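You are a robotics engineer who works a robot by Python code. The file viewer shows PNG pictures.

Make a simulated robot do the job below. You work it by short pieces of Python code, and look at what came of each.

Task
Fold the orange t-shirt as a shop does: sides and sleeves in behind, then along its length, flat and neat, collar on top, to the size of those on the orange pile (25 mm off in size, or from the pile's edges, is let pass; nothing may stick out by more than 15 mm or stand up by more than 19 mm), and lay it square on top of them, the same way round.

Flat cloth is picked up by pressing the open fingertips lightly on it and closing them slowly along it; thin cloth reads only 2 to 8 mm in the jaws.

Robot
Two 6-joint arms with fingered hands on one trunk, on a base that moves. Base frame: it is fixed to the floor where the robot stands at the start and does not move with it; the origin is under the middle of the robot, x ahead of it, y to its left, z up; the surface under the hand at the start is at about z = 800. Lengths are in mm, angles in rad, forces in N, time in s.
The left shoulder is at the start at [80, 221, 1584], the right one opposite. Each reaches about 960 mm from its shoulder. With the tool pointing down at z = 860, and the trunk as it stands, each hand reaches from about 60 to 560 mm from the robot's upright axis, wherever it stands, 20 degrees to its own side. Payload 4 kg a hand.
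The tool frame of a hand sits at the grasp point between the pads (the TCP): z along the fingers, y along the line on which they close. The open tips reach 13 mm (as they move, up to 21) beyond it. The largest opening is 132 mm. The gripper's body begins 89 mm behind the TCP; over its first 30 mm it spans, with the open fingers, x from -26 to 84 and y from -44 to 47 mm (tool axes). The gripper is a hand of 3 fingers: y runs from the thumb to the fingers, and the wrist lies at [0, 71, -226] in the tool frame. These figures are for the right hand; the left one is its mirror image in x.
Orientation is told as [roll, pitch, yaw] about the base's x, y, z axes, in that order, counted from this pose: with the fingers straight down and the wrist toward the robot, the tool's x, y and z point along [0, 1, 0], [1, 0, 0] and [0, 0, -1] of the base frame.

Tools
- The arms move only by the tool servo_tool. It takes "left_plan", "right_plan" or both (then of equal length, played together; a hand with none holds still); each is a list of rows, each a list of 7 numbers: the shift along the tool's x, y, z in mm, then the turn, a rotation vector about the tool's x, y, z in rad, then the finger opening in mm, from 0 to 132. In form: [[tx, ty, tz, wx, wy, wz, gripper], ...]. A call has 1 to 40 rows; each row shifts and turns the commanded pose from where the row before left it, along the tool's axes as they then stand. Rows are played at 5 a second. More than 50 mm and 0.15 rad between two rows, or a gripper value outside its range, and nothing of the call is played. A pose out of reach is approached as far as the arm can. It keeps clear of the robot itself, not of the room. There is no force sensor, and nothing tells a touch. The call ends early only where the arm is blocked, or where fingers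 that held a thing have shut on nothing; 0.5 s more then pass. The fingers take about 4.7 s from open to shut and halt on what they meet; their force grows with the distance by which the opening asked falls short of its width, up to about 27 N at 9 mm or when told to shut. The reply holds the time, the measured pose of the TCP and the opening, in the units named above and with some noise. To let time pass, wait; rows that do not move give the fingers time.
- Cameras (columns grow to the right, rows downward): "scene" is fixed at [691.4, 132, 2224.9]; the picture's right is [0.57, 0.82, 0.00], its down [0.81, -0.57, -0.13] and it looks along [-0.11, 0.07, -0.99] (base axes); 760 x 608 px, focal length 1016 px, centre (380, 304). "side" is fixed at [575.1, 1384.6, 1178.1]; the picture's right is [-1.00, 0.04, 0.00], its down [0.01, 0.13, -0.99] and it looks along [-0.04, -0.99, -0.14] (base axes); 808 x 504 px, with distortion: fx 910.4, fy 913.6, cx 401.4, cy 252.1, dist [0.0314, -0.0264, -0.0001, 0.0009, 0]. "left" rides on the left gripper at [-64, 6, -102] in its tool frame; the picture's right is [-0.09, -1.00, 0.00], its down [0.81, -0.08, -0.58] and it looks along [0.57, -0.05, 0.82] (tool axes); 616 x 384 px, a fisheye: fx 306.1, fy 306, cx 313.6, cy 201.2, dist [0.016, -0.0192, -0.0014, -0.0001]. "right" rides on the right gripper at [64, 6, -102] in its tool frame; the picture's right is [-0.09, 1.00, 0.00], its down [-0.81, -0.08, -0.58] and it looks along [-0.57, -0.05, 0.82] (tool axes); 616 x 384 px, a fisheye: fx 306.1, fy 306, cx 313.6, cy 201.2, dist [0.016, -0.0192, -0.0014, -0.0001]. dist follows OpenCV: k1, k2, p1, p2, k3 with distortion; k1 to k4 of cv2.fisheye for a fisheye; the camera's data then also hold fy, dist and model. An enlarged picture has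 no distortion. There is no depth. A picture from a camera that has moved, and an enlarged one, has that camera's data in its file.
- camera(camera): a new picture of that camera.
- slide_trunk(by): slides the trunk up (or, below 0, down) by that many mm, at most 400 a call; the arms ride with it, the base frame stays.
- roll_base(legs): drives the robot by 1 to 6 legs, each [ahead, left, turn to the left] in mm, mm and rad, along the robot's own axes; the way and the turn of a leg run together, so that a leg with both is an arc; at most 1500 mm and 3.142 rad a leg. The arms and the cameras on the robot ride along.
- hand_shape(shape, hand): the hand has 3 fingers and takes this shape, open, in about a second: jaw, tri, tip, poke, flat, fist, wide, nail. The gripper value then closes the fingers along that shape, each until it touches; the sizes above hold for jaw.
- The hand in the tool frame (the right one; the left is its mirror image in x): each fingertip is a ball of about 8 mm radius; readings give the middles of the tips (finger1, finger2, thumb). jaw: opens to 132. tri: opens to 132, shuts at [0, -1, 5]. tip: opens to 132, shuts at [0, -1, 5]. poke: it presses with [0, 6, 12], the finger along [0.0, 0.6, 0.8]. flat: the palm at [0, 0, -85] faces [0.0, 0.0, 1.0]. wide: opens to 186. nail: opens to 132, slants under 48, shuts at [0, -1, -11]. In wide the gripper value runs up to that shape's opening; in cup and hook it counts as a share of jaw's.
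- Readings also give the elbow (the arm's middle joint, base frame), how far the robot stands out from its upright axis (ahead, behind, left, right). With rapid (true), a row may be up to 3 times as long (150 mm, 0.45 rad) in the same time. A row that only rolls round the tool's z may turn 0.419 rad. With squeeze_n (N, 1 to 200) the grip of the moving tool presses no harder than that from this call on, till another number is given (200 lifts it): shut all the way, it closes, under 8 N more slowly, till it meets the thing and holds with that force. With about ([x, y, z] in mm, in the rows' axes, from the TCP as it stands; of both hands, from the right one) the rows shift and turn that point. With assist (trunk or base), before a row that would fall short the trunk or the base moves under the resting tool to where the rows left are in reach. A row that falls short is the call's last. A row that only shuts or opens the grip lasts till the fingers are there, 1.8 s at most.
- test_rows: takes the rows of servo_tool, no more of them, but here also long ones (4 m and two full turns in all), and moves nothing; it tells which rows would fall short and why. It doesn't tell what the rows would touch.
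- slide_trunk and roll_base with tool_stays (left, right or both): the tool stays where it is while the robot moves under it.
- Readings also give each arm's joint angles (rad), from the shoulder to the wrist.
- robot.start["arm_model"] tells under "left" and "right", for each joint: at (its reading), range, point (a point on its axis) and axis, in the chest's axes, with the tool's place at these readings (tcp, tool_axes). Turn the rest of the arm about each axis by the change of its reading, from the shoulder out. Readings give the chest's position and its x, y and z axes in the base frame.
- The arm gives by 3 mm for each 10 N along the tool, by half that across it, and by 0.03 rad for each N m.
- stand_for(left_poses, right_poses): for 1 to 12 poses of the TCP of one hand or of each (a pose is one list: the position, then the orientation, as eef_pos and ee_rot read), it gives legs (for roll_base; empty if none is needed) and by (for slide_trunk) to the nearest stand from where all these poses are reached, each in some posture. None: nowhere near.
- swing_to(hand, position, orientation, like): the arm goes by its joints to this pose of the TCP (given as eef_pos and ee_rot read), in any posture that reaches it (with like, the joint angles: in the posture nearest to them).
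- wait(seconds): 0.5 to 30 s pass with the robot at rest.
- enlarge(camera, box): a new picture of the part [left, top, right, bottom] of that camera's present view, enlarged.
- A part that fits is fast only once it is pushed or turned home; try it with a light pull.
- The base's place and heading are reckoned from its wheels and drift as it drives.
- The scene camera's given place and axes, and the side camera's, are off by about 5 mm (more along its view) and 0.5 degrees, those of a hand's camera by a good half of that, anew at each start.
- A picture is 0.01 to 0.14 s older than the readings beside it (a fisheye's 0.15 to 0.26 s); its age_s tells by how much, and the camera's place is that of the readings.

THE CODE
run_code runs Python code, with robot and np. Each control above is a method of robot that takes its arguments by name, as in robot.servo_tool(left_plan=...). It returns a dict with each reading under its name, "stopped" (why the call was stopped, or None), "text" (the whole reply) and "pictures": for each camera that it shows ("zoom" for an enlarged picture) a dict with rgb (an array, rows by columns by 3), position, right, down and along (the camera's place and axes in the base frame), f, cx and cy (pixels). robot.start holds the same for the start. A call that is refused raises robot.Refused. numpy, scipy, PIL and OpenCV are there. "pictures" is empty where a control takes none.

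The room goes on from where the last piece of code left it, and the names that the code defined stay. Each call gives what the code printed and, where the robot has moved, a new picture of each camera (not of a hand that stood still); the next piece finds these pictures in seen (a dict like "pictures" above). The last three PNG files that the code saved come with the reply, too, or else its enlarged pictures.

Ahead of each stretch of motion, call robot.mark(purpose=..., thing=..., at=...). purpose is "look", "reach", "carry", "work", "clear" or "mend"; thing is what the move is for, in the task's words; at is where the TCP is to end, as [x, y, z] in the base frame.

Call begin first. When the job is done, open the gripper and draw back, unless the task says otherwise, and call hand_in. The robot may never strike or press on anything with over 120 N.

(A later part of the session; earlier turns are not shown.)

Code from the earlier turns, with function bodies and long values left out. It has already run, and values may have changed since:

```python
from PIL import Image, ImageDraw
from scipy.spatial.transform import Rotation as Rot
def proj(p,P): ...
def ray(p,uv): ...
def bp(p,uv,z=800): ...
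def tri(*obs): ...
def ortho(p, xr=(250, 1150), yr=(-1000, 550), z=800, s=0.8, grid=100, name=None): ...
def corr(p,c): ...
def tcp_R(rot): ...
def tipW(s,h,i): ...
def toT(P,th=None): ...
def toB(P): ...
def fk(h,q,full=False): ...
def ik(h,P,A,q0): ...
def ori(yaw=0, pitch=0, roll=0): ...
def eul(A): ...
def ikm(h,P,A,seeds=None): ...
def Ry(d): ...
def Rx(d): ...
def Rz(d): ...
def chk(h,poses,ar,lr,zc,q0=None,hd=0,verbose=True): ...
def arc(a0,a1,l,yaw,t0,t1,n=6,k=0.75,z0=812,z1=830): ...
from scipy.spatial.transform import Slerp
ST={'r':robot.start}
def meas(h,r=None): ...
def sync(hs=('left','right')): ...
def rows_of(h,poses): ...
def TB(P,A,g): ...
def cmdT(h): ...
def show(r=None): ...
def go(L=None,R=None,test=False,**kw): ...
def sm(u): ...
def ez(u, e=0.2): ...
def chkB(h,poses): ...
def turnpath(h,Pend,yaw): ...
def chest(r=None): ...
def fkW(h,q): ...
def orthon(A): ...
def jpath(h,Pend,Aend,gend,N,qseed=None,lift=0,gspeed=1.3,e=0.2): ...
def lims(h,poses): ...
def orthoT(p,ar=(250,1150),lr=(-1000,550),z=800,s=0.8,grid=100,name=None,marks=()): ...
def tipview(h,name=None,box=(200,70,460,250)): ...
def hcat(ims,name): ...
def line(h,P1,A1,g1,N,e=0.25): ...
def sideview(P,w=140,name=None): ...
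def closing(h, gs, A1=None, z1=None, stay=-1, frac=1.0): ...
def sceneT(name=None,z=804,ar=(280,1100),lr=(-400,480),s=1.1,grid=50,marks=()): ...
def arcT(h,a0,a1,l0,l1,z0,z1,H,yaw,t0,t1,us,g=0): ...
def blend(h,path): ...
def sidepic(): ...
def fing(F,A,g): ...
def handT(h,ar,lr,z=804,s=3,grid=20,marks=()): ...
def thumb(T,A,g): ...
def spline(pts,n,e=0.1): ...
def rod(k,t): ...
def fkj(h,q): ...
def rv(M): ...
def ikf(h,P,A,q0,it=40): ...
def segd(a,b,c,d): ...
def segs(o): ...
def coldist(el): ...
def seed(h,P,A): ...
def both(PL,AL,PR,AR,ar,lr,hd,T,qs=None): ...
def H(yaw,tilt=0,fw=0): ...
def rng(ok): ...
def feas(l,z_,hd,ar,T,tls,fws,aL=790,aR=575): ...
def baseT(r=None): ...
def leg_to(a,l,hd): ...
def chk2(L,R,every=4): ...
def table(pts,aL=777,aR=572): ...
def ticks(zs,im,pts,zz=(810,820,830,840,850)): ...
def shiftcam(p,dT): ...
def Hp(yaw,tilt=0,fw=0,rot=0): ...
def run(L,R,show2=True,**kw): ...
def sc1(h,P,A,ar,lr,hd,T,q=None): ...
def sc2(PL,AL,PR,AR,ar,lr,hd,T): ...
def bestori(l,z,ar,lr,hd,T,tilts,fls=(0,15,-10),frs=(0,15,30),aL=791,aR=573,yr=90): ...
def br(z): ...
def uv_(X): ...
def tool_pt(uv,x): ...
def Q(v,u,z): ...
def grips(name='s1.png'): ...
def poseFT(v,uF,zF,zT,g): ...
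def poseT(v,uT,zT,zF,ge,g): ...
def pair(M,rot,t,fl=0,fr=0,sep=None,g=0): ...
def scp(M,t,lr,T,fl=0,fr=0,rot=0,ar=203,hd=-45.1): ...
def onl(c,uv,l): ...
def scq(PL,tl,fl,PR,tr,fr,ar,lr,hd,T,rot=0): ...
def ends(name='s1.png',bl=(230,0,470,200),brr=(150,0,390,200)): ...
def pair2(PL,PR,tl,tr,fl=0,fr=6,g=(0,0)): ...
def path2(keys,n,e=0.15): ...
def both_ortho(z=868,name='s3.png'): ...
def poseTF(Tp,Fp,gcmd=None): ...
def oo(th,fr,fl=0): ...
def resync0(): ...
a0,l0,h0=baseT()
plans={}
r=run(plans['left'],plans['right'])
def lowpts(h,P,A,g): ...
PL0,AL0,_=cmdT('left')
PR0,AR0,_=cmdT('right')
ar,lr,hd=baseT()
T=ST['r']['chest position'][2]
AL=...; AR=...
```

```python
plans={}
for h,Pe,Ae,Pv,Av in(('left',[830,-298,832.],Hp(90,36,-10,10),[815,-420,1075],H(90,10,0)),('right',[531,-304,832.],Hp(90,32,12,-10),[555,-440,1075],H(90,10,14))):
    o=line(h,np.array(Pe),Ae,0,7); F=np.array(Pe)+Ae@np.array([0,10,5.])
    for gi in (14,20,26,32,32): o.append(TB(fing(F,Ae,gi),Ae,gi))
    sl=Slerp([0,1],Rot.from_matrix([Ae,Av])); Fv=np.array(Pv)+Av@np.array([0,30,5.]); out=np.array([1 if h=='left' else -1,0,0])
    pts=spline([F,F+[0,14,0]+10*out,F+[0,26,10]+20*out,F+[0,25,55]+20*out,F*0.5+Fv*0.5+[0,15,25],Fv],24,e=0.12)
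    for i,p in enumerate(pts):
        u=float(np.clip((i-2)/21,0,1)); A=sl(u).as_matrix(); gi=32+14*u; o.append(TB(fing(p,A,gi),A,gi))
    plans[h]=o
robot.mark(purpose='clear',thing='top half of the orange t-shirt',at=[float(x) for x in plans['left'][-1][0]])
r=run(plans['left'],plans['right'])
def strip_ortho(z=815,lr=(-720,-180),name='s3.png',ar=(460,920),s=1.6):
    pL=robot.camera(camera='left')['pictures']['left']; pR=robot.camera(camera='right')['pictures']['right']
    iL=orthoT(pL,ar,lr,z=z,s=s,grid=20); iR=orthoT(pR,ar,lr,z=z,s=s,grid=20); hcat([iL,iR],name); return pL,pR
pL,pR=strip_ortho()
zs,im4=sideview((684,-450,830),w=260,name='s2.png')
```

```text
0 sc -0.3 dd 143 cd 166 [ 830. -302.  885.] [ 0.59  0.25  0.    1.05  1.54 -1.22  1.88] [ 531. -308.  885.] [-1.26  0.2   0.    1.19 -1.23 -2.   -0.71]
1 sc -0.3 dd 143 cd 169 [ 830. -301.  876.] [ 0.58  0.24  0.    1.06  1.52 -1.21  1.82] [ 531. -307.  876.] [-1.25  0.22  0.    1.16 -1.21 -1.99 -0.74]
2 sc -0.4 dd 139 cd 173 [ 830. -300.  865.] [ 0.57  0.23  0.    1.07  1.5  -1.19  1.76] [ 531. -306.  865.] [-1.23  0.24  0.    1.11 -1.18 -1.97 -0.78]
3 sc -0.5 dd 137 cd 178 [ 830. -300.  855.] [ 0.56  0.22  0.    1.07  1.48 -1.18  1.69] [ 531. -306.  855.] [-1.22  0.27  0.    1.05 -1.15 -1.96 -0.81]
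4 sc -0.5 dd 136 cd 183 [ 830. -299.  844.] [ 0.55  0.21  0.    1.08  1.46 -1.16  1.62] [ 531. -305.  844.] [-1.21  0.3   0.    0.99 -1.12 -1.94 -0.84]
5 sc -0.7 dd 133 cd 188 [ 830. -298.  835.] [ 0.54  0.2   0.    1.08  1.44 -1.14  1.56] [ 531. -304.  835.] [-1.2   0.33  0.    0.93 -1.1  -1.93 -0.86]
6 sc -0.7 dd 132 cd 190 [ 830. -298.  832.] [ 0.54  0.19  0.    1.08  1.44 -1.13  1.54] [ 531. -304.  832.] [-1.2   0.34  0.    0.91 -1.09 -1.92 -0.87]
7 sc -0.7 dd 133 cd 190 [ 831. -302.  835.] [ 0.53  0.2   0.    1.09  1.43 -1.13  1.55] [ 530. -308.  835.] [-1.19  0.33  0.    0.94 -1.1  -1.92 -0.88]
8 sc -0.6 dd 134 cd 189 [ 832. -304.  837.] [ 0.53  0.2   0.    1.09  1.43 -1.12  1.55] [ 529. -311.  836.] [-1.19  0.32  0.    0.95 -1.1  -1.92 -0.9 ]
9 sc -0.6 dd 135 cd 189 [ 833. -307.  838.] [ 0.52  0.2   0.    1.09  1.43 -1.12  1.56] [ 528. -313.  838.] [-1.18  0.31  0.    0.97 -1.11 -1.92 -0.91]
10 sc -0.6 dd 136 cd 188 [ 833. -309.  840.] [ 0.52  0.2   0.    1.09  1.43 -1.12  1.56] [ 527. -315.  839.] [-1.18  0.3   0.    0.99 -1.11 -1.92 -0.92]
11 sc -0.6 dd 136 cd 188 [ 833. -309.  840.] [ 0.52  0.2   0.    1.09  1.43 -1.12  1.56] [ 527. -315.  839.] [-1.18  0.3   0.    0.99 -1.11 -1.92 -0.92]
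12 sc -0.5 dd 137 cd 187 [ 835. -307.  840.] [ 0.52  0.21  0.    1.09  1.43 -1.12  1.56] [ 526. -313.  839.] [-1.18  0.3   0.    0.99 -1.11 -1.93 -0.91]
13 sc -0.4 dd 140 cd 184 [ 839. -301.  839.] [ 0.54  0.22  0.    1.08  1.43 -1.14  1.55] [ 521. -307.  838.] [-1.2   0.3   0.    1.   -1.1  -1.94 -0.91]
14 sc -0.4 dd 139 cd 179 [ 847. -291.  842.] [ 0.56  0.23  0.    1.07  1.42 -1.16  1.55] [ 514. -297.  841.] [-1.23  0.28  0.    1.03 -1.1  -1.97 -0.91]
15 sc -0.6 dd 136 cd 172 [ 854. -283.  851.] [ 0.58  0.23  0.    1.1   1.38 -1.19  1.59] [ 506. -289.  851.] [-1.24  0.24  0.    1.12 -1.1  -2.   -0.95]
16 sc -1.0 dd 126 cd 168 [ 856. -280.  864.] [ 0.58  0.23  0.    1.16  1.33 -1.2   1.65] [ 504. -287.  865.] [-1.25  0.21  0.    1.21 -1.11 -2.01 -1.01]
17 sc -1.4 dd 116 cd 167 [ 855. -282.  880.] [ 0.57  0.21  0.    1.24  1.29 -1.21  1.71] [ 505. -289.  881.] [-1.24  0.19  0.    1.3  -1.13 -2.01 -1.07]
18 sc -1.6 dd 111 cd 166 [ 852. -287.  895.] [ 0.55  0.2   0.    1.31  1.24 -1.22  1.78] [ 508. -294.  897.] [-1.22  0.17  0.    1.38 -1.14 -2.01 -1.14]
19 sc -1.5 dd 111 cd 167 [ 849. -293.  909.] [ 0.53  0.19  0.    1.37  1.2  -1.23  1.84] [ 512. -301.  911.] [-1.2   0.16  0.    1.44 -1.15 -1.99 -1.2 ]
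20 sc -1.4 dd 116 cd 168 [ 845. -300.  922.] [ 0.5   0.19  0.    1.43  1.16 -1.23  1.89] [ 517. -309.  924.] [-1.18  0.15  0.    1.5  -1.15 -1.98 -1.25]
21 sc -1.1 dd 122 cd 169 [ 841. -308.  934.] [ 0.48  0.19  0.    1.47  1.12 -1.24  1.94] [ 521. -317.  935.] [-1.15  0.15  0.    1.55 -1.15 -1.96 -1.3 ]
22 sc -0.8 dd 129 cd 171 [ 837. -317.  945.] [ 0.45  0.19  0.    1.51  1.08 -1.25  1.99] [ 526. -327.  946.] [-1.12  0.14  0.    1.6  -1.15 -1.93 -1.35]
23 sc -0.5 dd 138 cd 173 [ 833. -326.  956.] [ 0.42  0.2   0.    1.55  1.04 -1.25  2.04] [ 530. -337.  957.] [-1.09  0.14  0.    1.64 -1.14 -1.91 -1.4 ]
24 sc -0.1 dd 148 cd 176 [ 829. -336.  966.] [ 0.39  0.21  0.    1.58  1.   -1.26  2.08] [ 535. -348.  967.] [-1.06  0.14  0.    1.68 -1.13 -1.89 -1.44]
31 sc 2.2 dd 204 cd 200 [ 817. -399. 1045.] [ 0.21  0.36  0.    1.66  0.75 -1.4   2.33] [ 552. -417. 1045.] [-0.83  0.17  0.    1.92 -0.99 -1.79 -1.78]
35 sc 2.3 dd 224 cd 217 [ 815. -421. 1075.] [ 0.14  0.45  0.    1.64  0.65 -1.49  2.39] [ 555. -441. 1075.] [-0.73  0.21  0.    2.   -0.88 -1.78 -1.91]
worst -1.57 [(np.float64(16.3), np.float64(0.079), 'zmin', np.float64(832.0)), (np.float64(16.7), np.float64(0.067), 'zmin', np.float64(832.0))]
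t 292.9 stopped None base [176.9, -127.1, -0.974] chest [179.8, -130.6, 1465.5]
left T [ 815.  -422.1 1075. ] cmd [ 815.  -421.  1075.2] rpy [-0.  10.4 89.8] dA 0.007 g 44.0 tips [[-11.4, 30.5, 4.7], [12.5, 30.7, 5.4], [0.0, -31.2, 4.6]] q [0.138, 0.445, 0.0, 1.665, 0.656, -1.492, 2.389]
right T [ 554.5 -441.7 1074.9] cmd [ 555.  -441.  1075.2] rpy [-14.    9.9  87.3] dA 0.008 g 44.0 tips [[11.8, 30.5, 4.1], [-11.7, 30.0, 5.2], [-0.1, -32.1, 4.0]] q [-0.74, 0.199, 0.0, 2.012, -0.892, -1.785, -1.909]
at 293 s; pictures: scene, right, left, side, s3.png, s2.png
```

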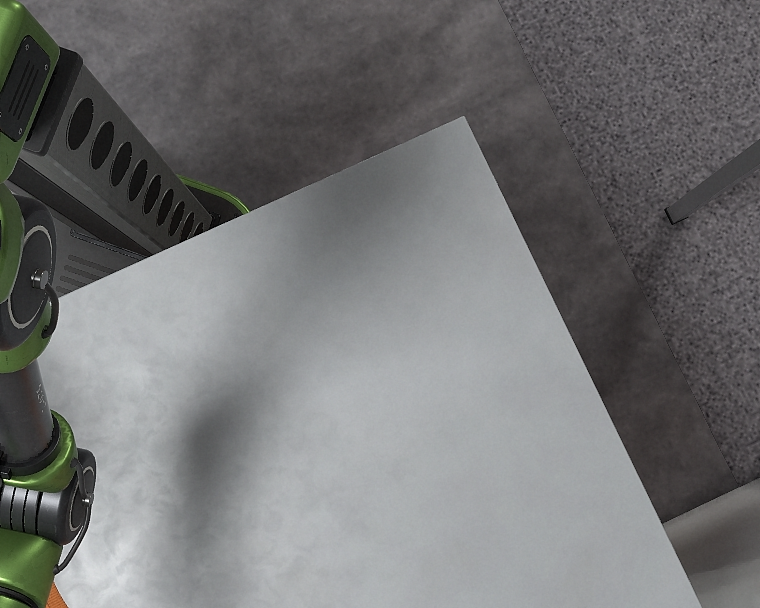

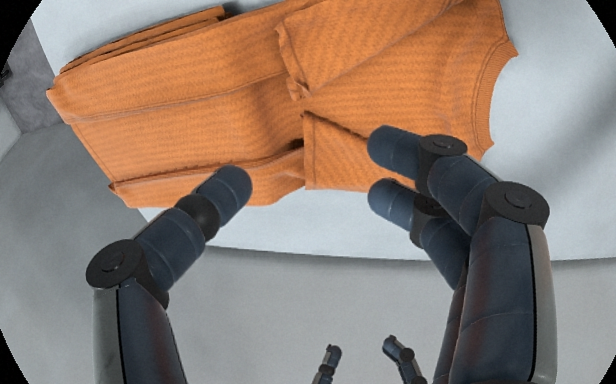

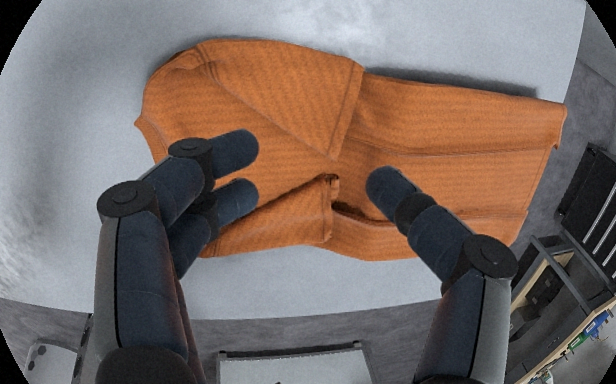

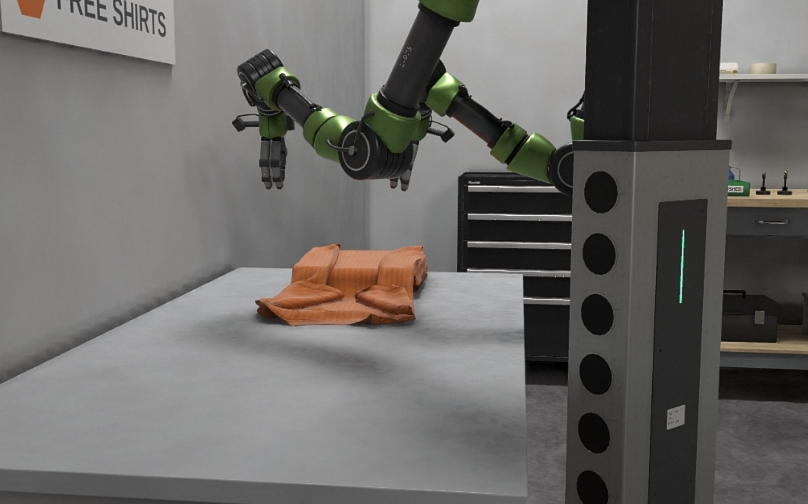

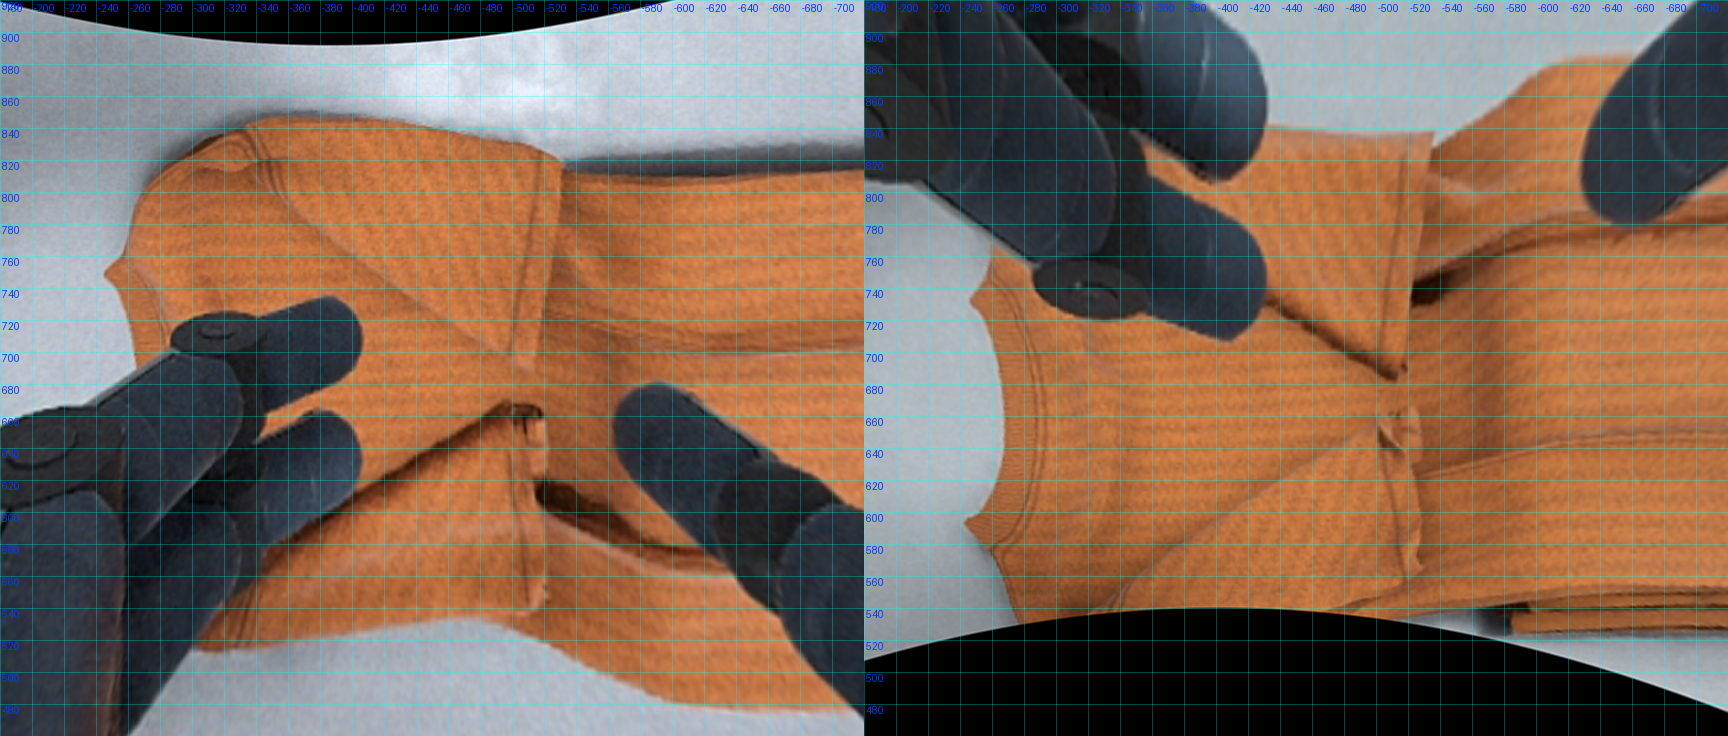

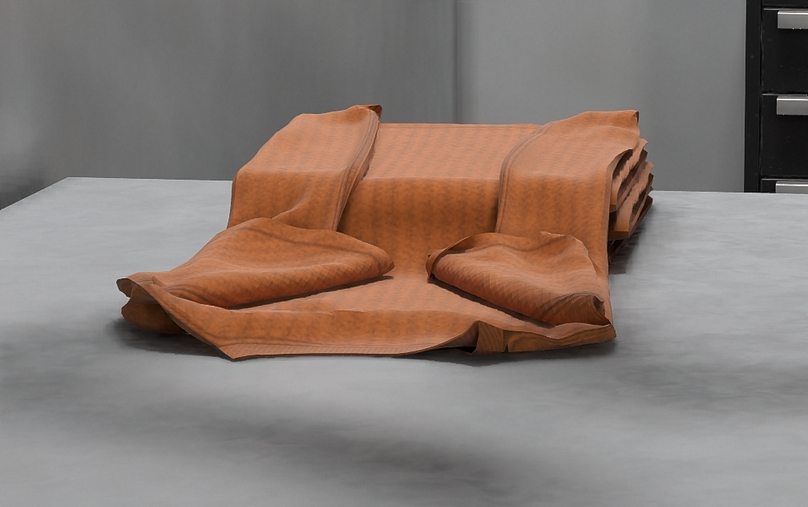

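```python
pL,pR=strip_ortho(z=812,lr=(-720,-180),name='s3.png',ar=(460,920),s=1.6)
hcat([br(pL),br(pR)],'s1.png')
ps=robot.camera(camera='side')['pictures']['side']; pc=robot.camera(camera='scene')['pictures']['scene']
hcat([Image.fromarray(ps['rgb']),Image.fromarray(pc['rgb'])],'s2.png')
show()
```

```text
t 292.9 stopped None base [176.9, -127.1, -0.974] chest [179.8, -130.6, 1465.5]
left T [ 815.  -422.1 1075. ] cmd [ 815.  -421.  1075.2] rpy [-0.  10.4 89.8] dA 0.007 g 44.0 tips [[-11.4, 30.5, 4.7], [12.5, 30.7, 5.4], [0.0, -31.2, 4.6]] q [0.138, 0.445, 0.0, 1.665, 0.656, -1.492, 2.389]
right T [ 554.5 -441.7 1074.9] cmd [ 555.  -441.  1075.2] rpy [-14.    9.9  87.3] dA 0.008 g 44.0 tips [[11.8, 30.5, 4.1], [-11.7, 30.0, 5.2], [-0.1, -32.1, 4.0]] q [-0.74, 0.199, 0.0, 2.012, -0.892, -1.785, -1.909]
at 293 s; pictures: s3.png, s1.png, s2.png
```

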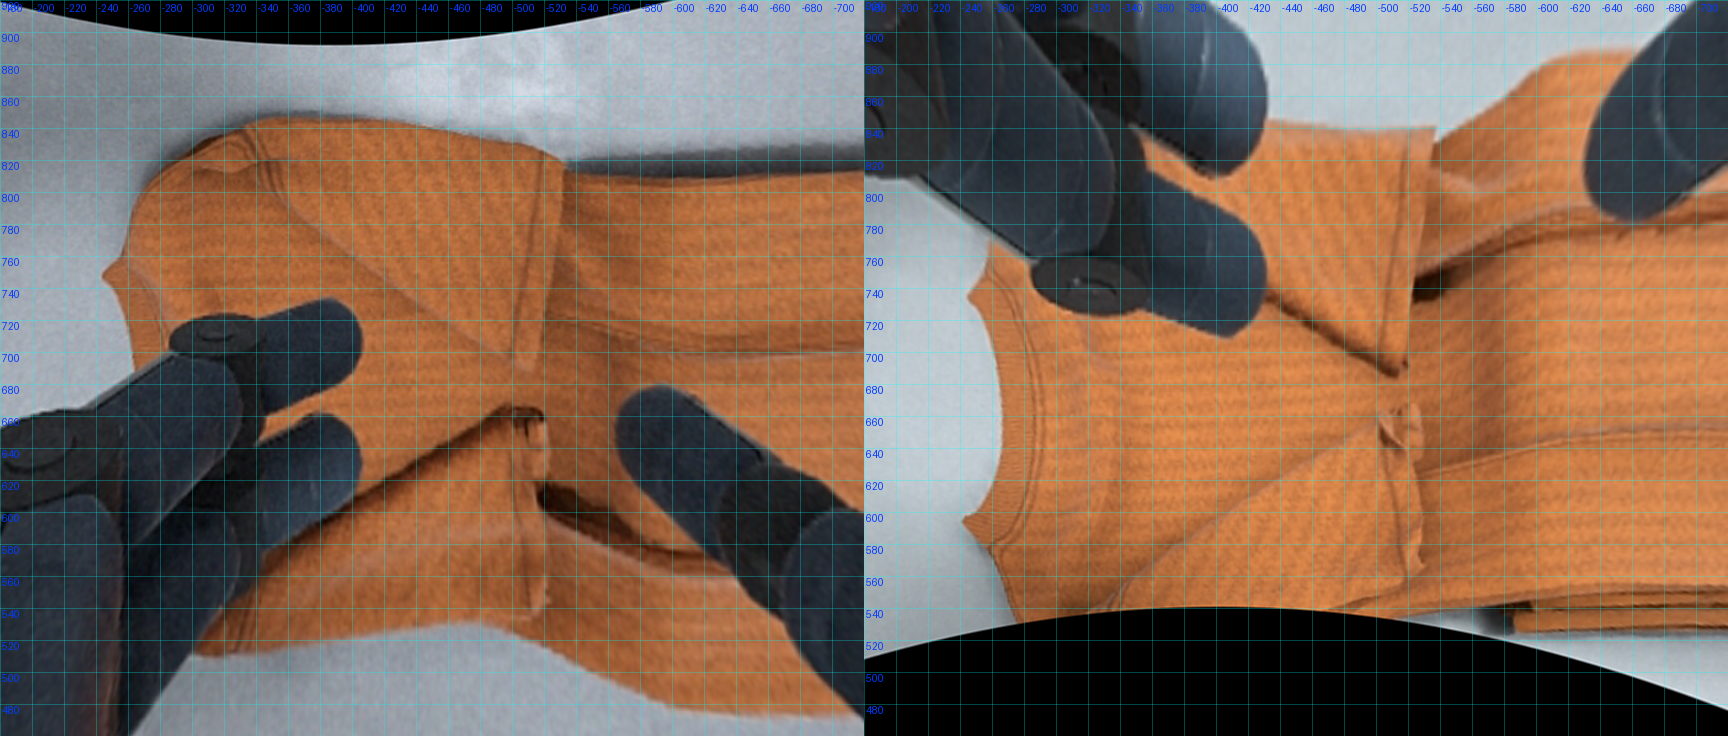

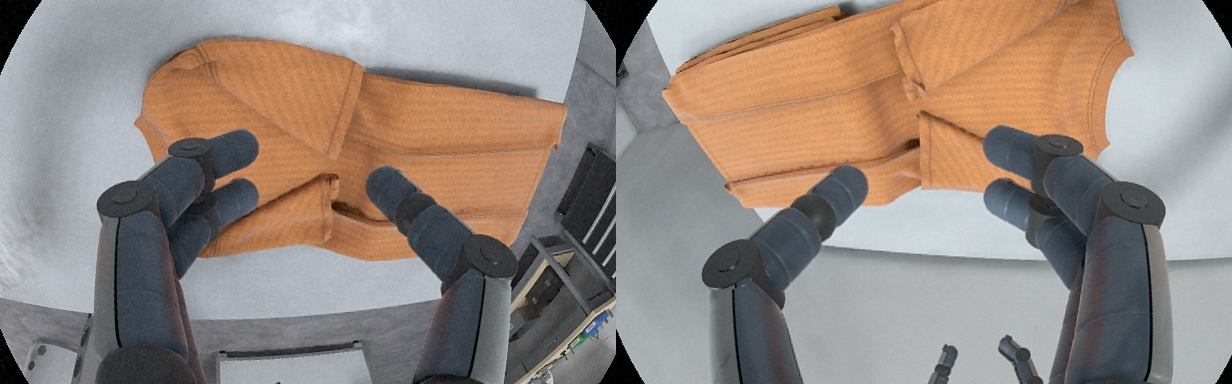

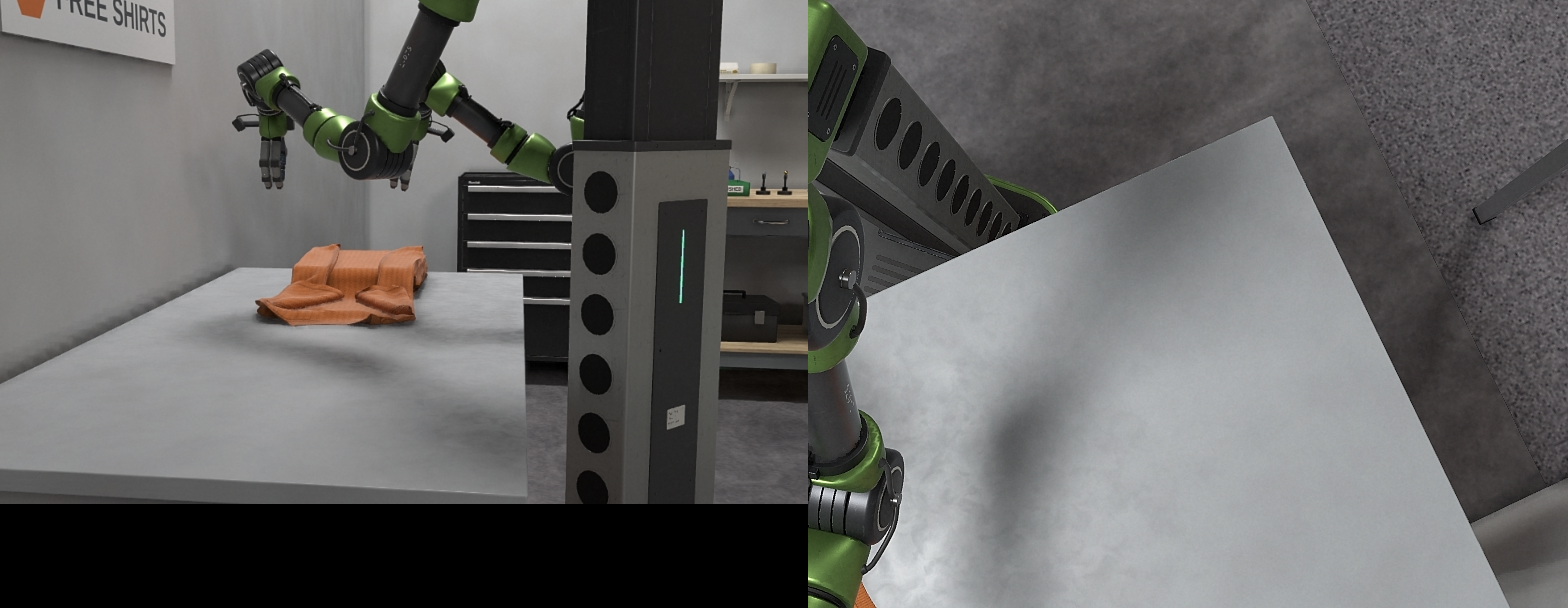

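```python
z,im=sideview((680,-330,820),w=200,name='s1.png')
zl=robot.enlarge(camera='left',box=[110,10,380,180])['pictures']['zoom']; br(zl).save('s2.png')
zr=robot.enlarge(camera='right',box=[250,0,540,182])['pictures']['zoom']; br(zr).save('s3.png')
print(zl['rgb'].shape)
```

```text
(616, 616, 3)
at 293 s; pictures: s1.png, s2.png, s3.png
```

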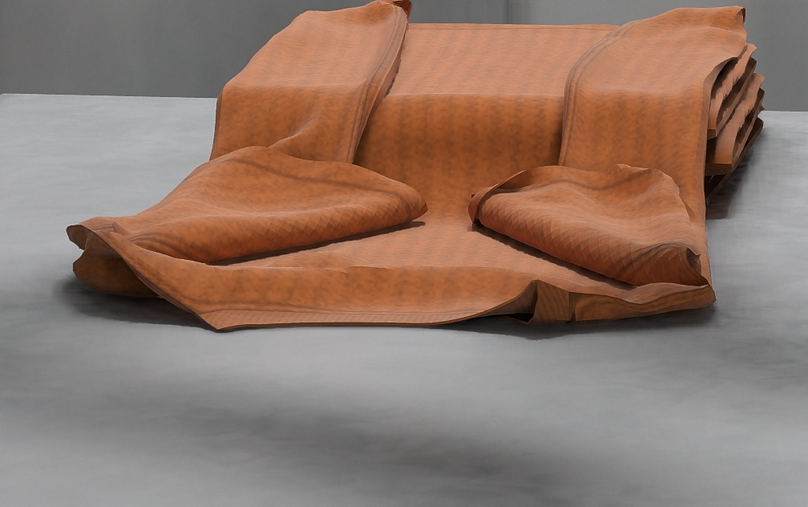

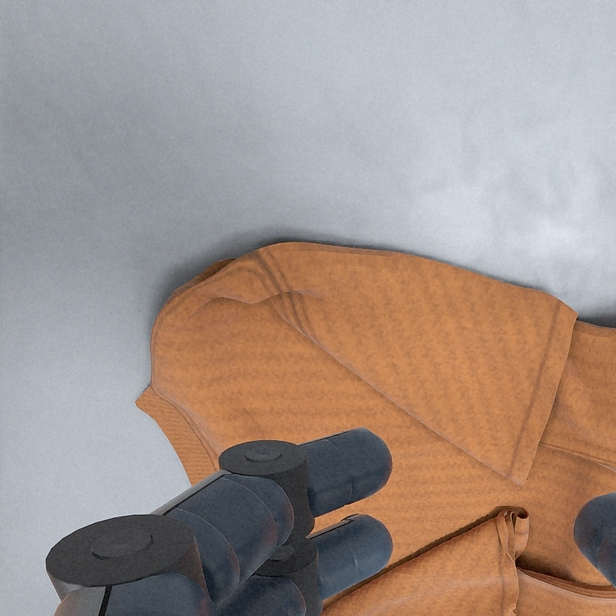

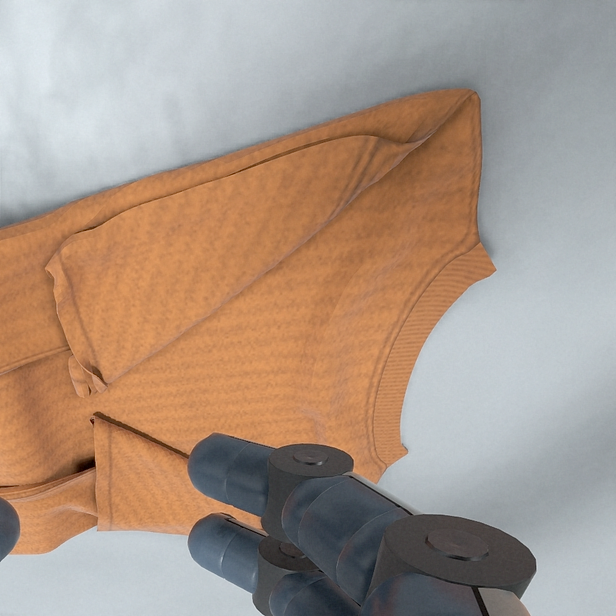

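```python
a0,l0,h0=baseT(); print(a0,l0,h0)
leg=leg_to(197,-430,-45.5); print(leg)
robot.mark(purpose='mend',thing='orange t-shirt, far side fold at the hem',at=toB(np.array([555,-777,1075.])).tolist())
r=robot.roll_base(legs=[leg]); ST['r']=r; sync(); show(); print(baseT())
pL,pR=both_ortho(z=862)
hcat([br(pL),br(pR)],'s1.png')
z,im=sideview((680,-850,860),w=150,name='s2.png')
```

```text
196.4477234237694 -94.10798032907837 -45.70608924574218
[240.38467551059807, -234.60409909055414, 0.0035969358911526975]
t 295.9 stopped None base [114.0, -467.4, -0.969] chest [118.4, -468.4, 1465.5]
left T [ 815.6 -761.6 1075.1] cmd [ 815.6 -761.6 1075.1] rpy [-0.2 10.1 90.2] dA 0.000 g 44.0 tips [[-11.4, 30.5, 4.7], [12.5, 30.7, 5.4], [0.0, -31.2, 4.6]] q [0.136, 0.445, 0.0, 1.665, 0.653, -1.494, 2.389]
right T [ 555.1 -783.1 1075.4] cmd [ 555.1 -783.1 1075.4] rpy [-14.2   9.7  87.6] dA 0.000 g 44.4 tips [[11.8, 30.5, 4.1], [-11.7, 30.0, 5.2], [-0.1, -32.1, 4.0]] q [-0.738, 0.197, 0.0, 2.016, -0.887, -1.785, -1.909]
(np.float64(194.19977029248054), np.float64(-440.16497954556513), np.float64(-45.41961034817677))
at 296 s; pictures: scene, right, left, side, s3.png, s1.png, s2.png
```

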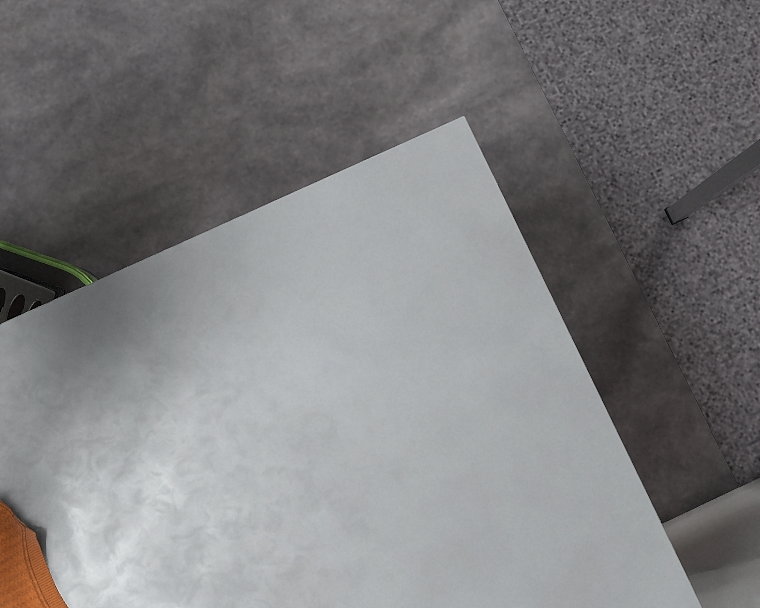

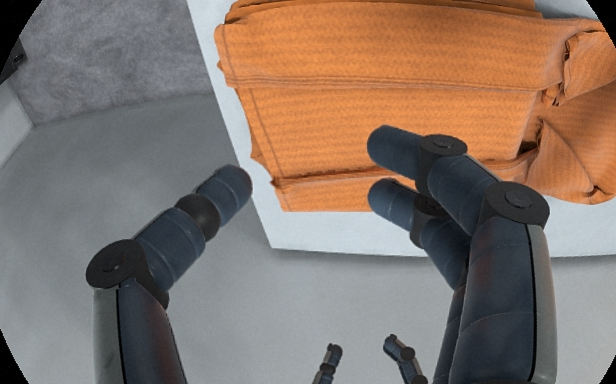

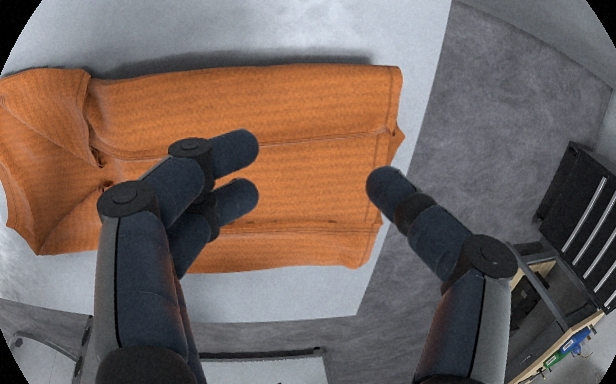

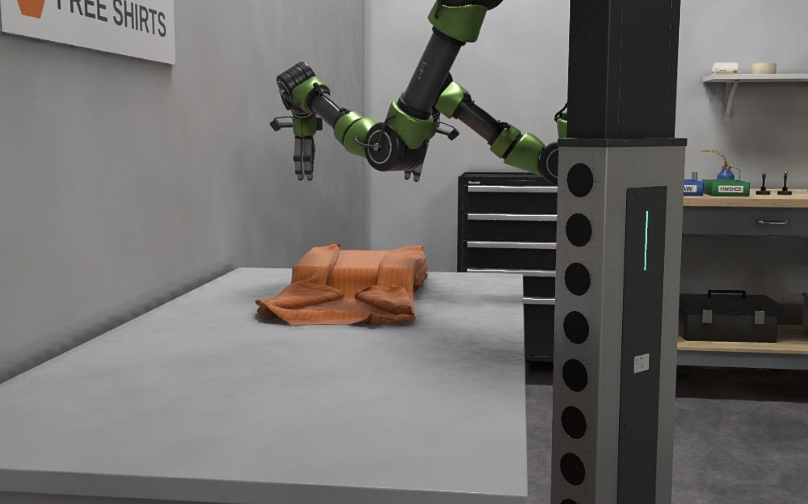

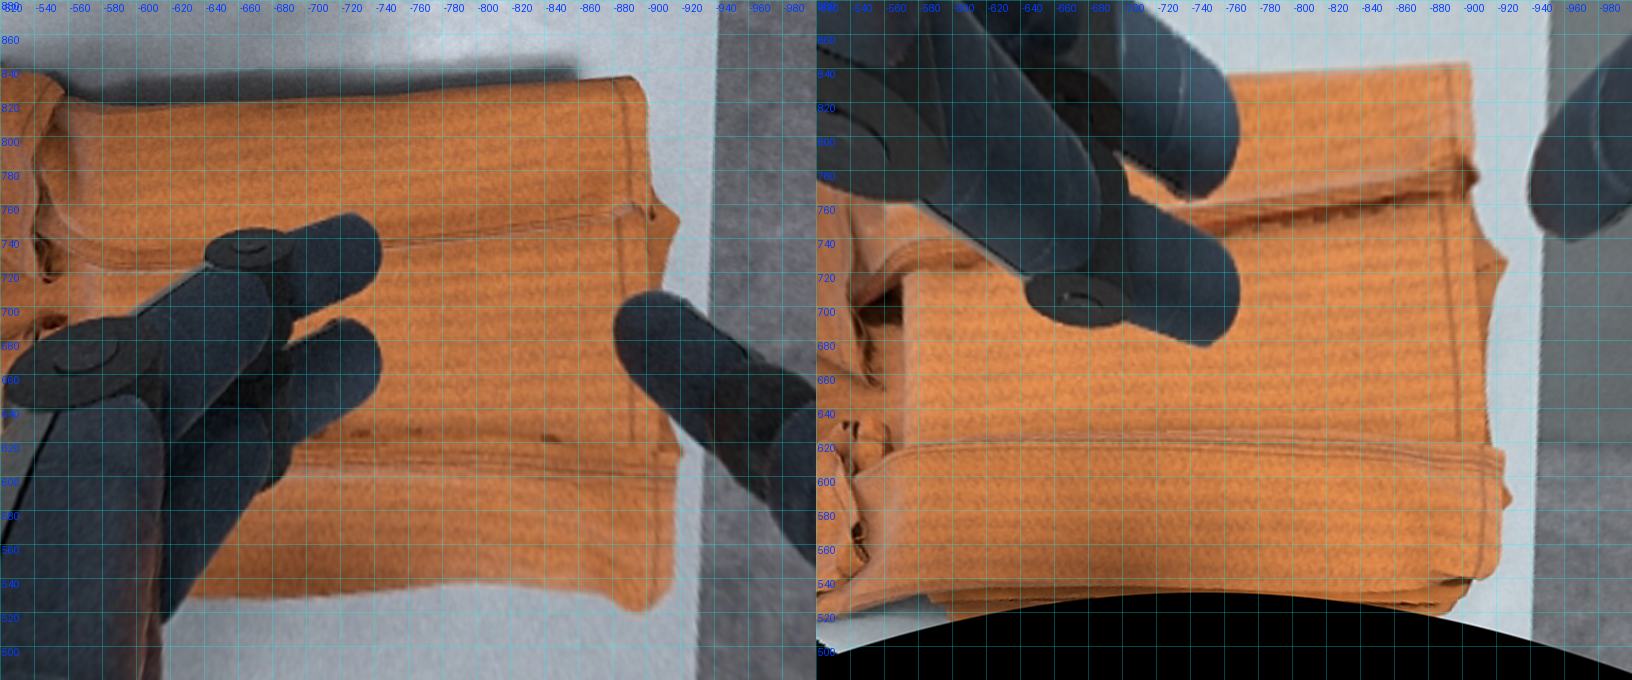

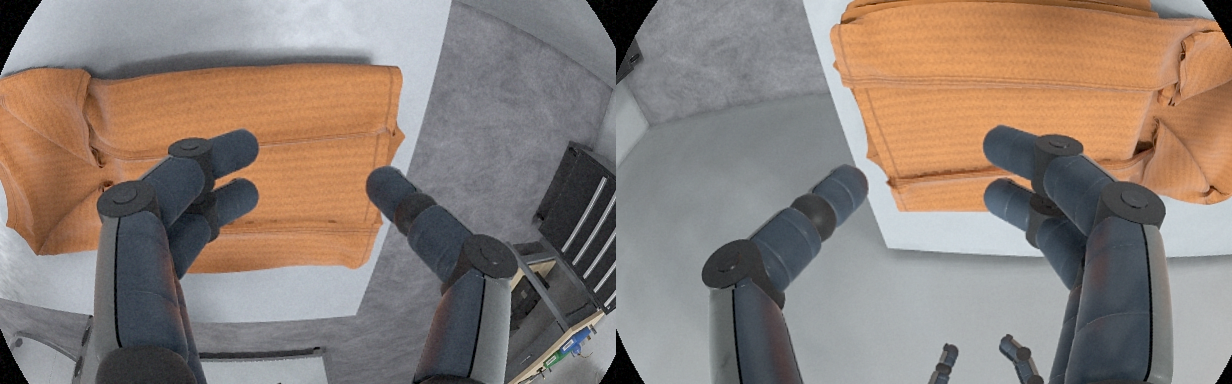

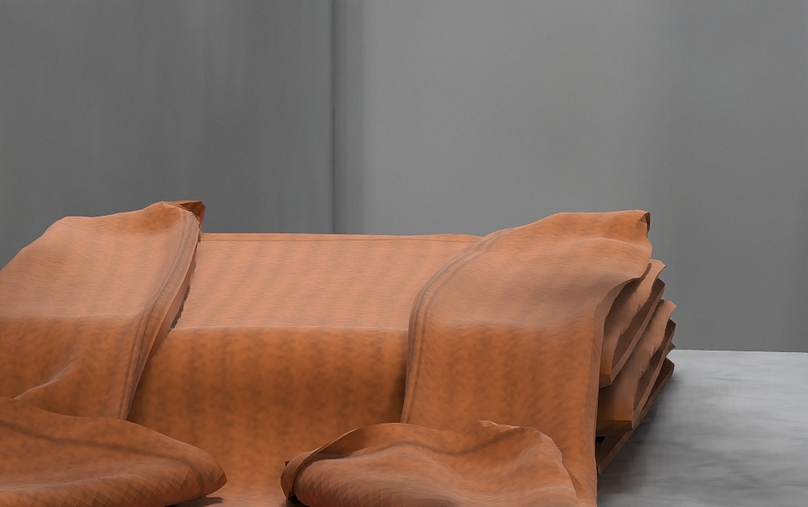

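```python
zl=robot.enlarge(camera='left',box=[290,50,450,210])['pictures']['zoom']; zr=robot.enlarge(camera='right',box=[220,90,380,250])['pictures']['zoom']
hcat([br(zl),br(zr)],'s1.png')
zl2=robot.enlarge(camera='left',box=[290,160,430,300])['pictures']['zoom']; zr2=robot.enlarge(camera='right',box=[190,0,330,140])['pictures']['zoom']
hcat([br(zl2),br(zr2)],'s2.png')
print(zl['rgb'].shape, toT(zl['position']),toT(zr['position']))
```

```text
(616, 616, 3) [ 879.884  -737.0191 1175.2   ] [ 468.9003 -759.7441 1155.9   ]
at 296 s; pictures: s1.png, s2.png
```

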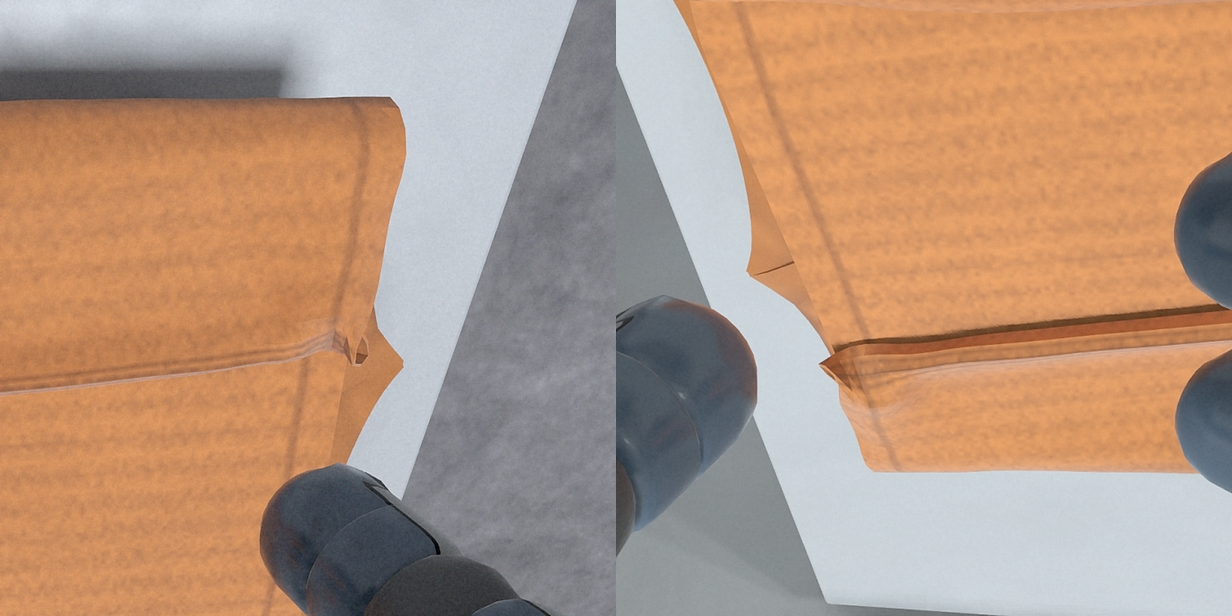

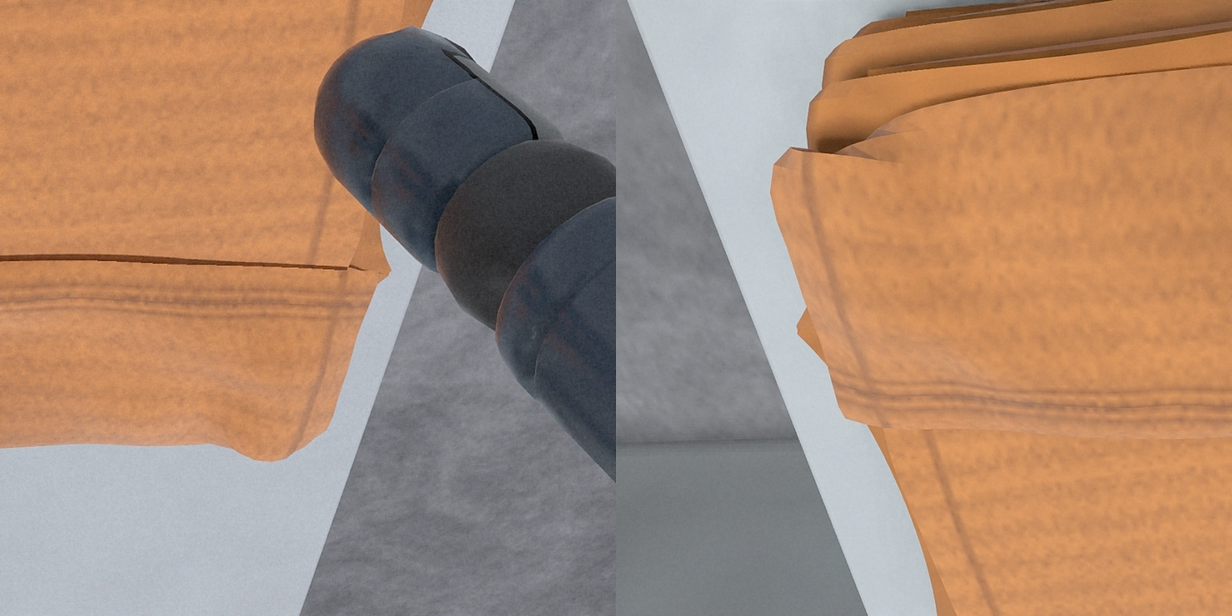

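```python
def t2(a,ua,b,ub):
    X,e=tri((a,ua),(b,ub)); return toT(X).round(1),np.round(e,1)
print('pile far collar tip',t2(zl,(403,365),zr,(748-616,272)))
print('far flap corner',t2(zl,(358,365),zr,(820-616,364)))
print('far flap seam x hem stitch',t2(zl,(335,338),zr,(866-616,388)))
print('far fold corner',t2(zl,(400,108),zr,(872-616,470)))
print('far fold at stitch',t2(zl,(364,110),zr,(898-616,470)))
print('pile near collar tip',t2(zl2,(389,272),zr2,(797-616,328)))
print('near flap corner',t2(zl2,(380,280),zr2,(845-616,418)))
print('near seam x stitch',t2(zl2,(341,303),zr2,(868-616,392)))
print('near fold corner',t2(zl2,(275,460),zr2,(808-616,170)))
for z_ in (850,855,860): print(z_, toT(bp(zl,(390,98),z_)).round(1), toT(bp(zl,(0,100),z_)).round(1), 'panel stitch',toT(bp(zl,(305,365),z_)).round(1),toT(bp(zr,(865-616,335),z_)).round(1), 'pile near', toT(bp(zr2,(810-616,105),z_)).round(1),toT(bp(zr2,(615,35),z_)).round(1))
print('shadow', toT(bp(zl,(282,72),800)).round(1))
```

```text
pile far collar tip (array([ 741.7, -934. ,  844.1]), array([1.8, 1.8]))
far flap corner (array([ 756. , -897.8,  879.7]), array([2.7, 2.7]))
far flap seam x hem stitch (array([ 766.7, -883.3,  882.7]), array([0.7, 0.7]))
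far fold corner (array([ 833.4, -895.5,  869. ]), array([3.2, 3.2]))
far fold at stitch (array([ 832.2, -883.7,  869.6]), array([2.9, 2.9]))
pile near collar tip (array([ 593.8, -937.9,  841.6]), array([2.2, 2.2]))
near flap corner (array([ 612.6, -919.3,  867.4]), array([1.5, 1.5]))
near seam x stitch (array([ 603.8, -906.9,  868.7]), array([2.1, 2.1]))
near fold corner (array([ 539.2, -892.8,  882. ]), array([4.3, 4.3]))
850 [ 833.3 -897.4  850. ] [ 824.6 -774.5  850. ] panel stitch [ 743.7 -889.8  850. ] [ 771.  -892.5  850. ] pile near [ 533.  -906.8  850. ] [ 529.4 -791.2  850. ]
855 [ 834. -895.  855.] [ 825.5 -773.9  855. ] panel stitch [ 745.7 -887.4  855. ] [ 766.1 -890.4  855. ] pile near [ 532.  -904.4  855. ] [ 528.5 -790.7  855. ]
860 [ 834.7 -892.5  860. ] [ 826.3 -773.4  860. ] panel stitch [ 747.8 -885.1  860. ] [ 761.1 -888.2  860. ] pile near [ 530.9 -902.   860. ] [ 527.5 -790.2  860. ]
shadow [ 831.7 -879.1  800. ]
at 296 s; pictures: none, as the robot has not moved
```

```python
iL=orthoT(zl,(700,850),(-920,-760),z=870,s=4.5,grid=10); iR=orthoT(zr,(700,850),(-920,-760),z=870,s=4.5,grid=10); hcat([iL,iR],'s1.png')
def st2(aL,aR,z0,cL,cR):
    # intersect in the (a,z) plane
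    cL=toT(cL['position']); cR=toT(cR['position'])
    kL=(cL[0]-aL)/(cL[2]-z0); kR=(cR[0]-aR)/(cR[2]-z0); dz=(aR-aL)/(kL-kR); return round(aL+kL*dz,1),round(z0+dz,1)
```

```text
at 296 s; pictures: s1.png
```

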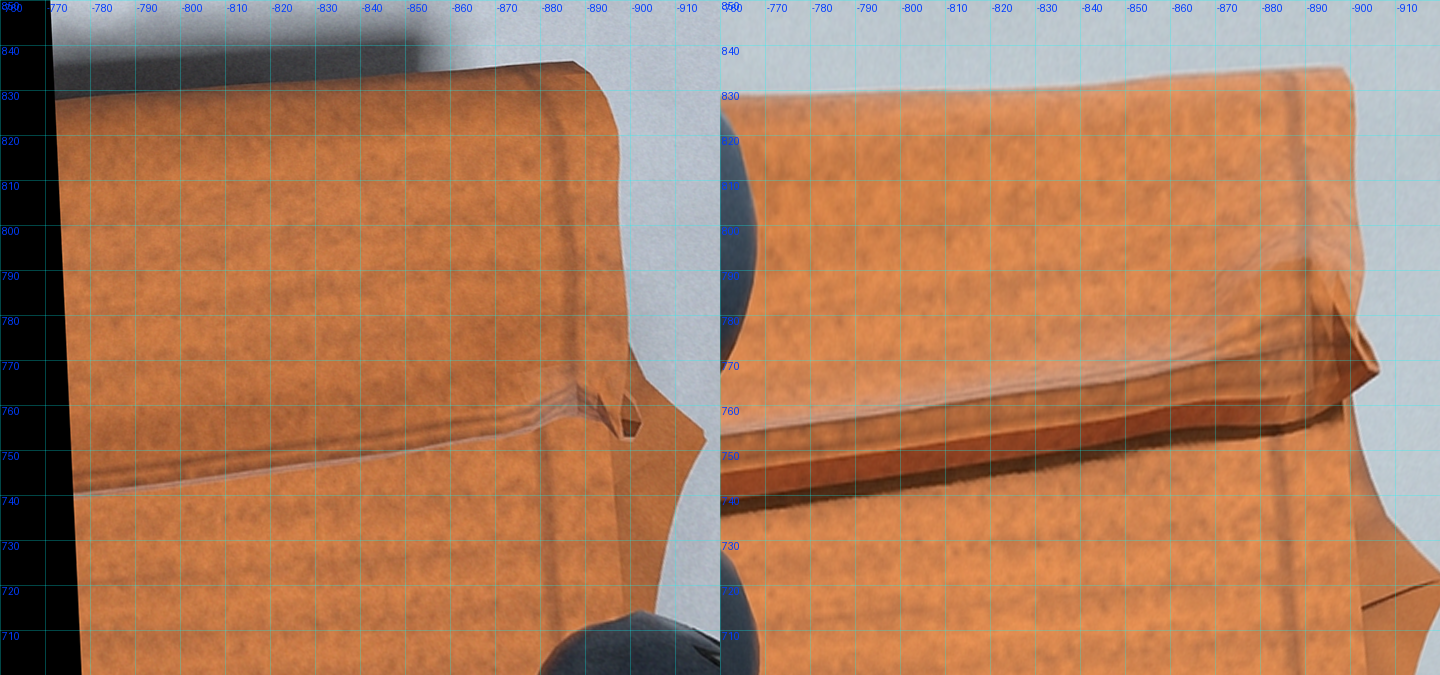

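```python
A1=Rz(8)@H(0,0,40); g=34
Pg=thumb((738,-865,868),A1,g); print(Pg)
ar,lr,hd=baseT(); print(sc1('right',Pg,A1,ar,lr,hd,1465), sc1('right',thumb((690,-858,866),H(0,0,40),g),H(0,0,40),ar,lr,hd,1465))
P0,A0,g0=cmdT('right'); N=20
pts=spline([P0,(610,-825,1005),(690,-860,925),Pg],N,e=0.2); sl=Slerp([0,1],Rot.from_matrix([A0,A1]))
R=[TB(p,sl(min(1,float(ez(min(1,(i+1)/(N-2)),0.15)))).as_matrix(),g0+(g-g0)*min(1,(i+1)/10)) for i,p in enumerate(pts)]
chk2(None,R,every=4); go(None,R,test=True)
```

```text
[ 755.1772 -862.5859  887.7767]
(np.float64(2.5439771731915437), array([-0.4218,  0.7993,  0.    ,  0.5044,  0.0006, -1.3069, -0.5109]), np.float64(0.10486492663598394)) (np.float64(4.992096610531253), array([-0.4189,  0.5382,  0.    ,  0.9664,  0.0006, -1.5079, -0.374 ]), np.float64(0.014987203903926794))
3 sc 1.7 dd 227 cd 236 [ 816. -762. 1075.] [ 0.14  0.45  0.    1.64  0.66 -1.49  2.38] [ 575. -799. 1049.] [-0.66  0.26  0.    1.87 -0.77 -1.84 -1.67]
7 sc 1.7 dd 248 cd 271 [ 816. -762. 1075.] [ 0.14  0.45  0.    1.64  0.66 -1.49  2.38] [ 616. -829.  997.] [-0.54  0.35  0.    1.62 -0.55 -1.83 -1.28]
11 sc 2.8 dd 232 cd 311 [ 816. -762. 1075.] [ 0.14  0.45  0.    1.64  0.66 -1.49  2.38] [ 664. -853.  946.] [-0.45  0.46  0.    1.3  -0.29 -1.73 -0.91]
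15 sc 2.9 dd 224 cd 348 [ 816. -762. 1075.] [ 0.14  0.45  0.    1.64  0.66 -1.49  2.38] [ 723. -863.  905.] [-0.41  0.62  0.    0.88 -0.05 -1.51 -0.58]
19 sc 2.4 dd 210 cd 348 [ 816. -762. 1075.] [ 0.14  0.45  0.    1.64  0.66 -1.49  2.38] [ 755. -863.  888.] [-0.42  0.8   0.    0.5   0.   -1.3  -0.51]
worst 1.59 [(np.float64(18.6), np.float64(0.102), 'zmin', np.float64(888.0))]
every row is in reach
right fingertips at the last pose, as now bent (base frame): [[618.0, -971.0, 903.0], [618.0, -995.0, 903.0], [570.0, -982.0, 864.0]]
at 296 s; pictures: scene, side
```

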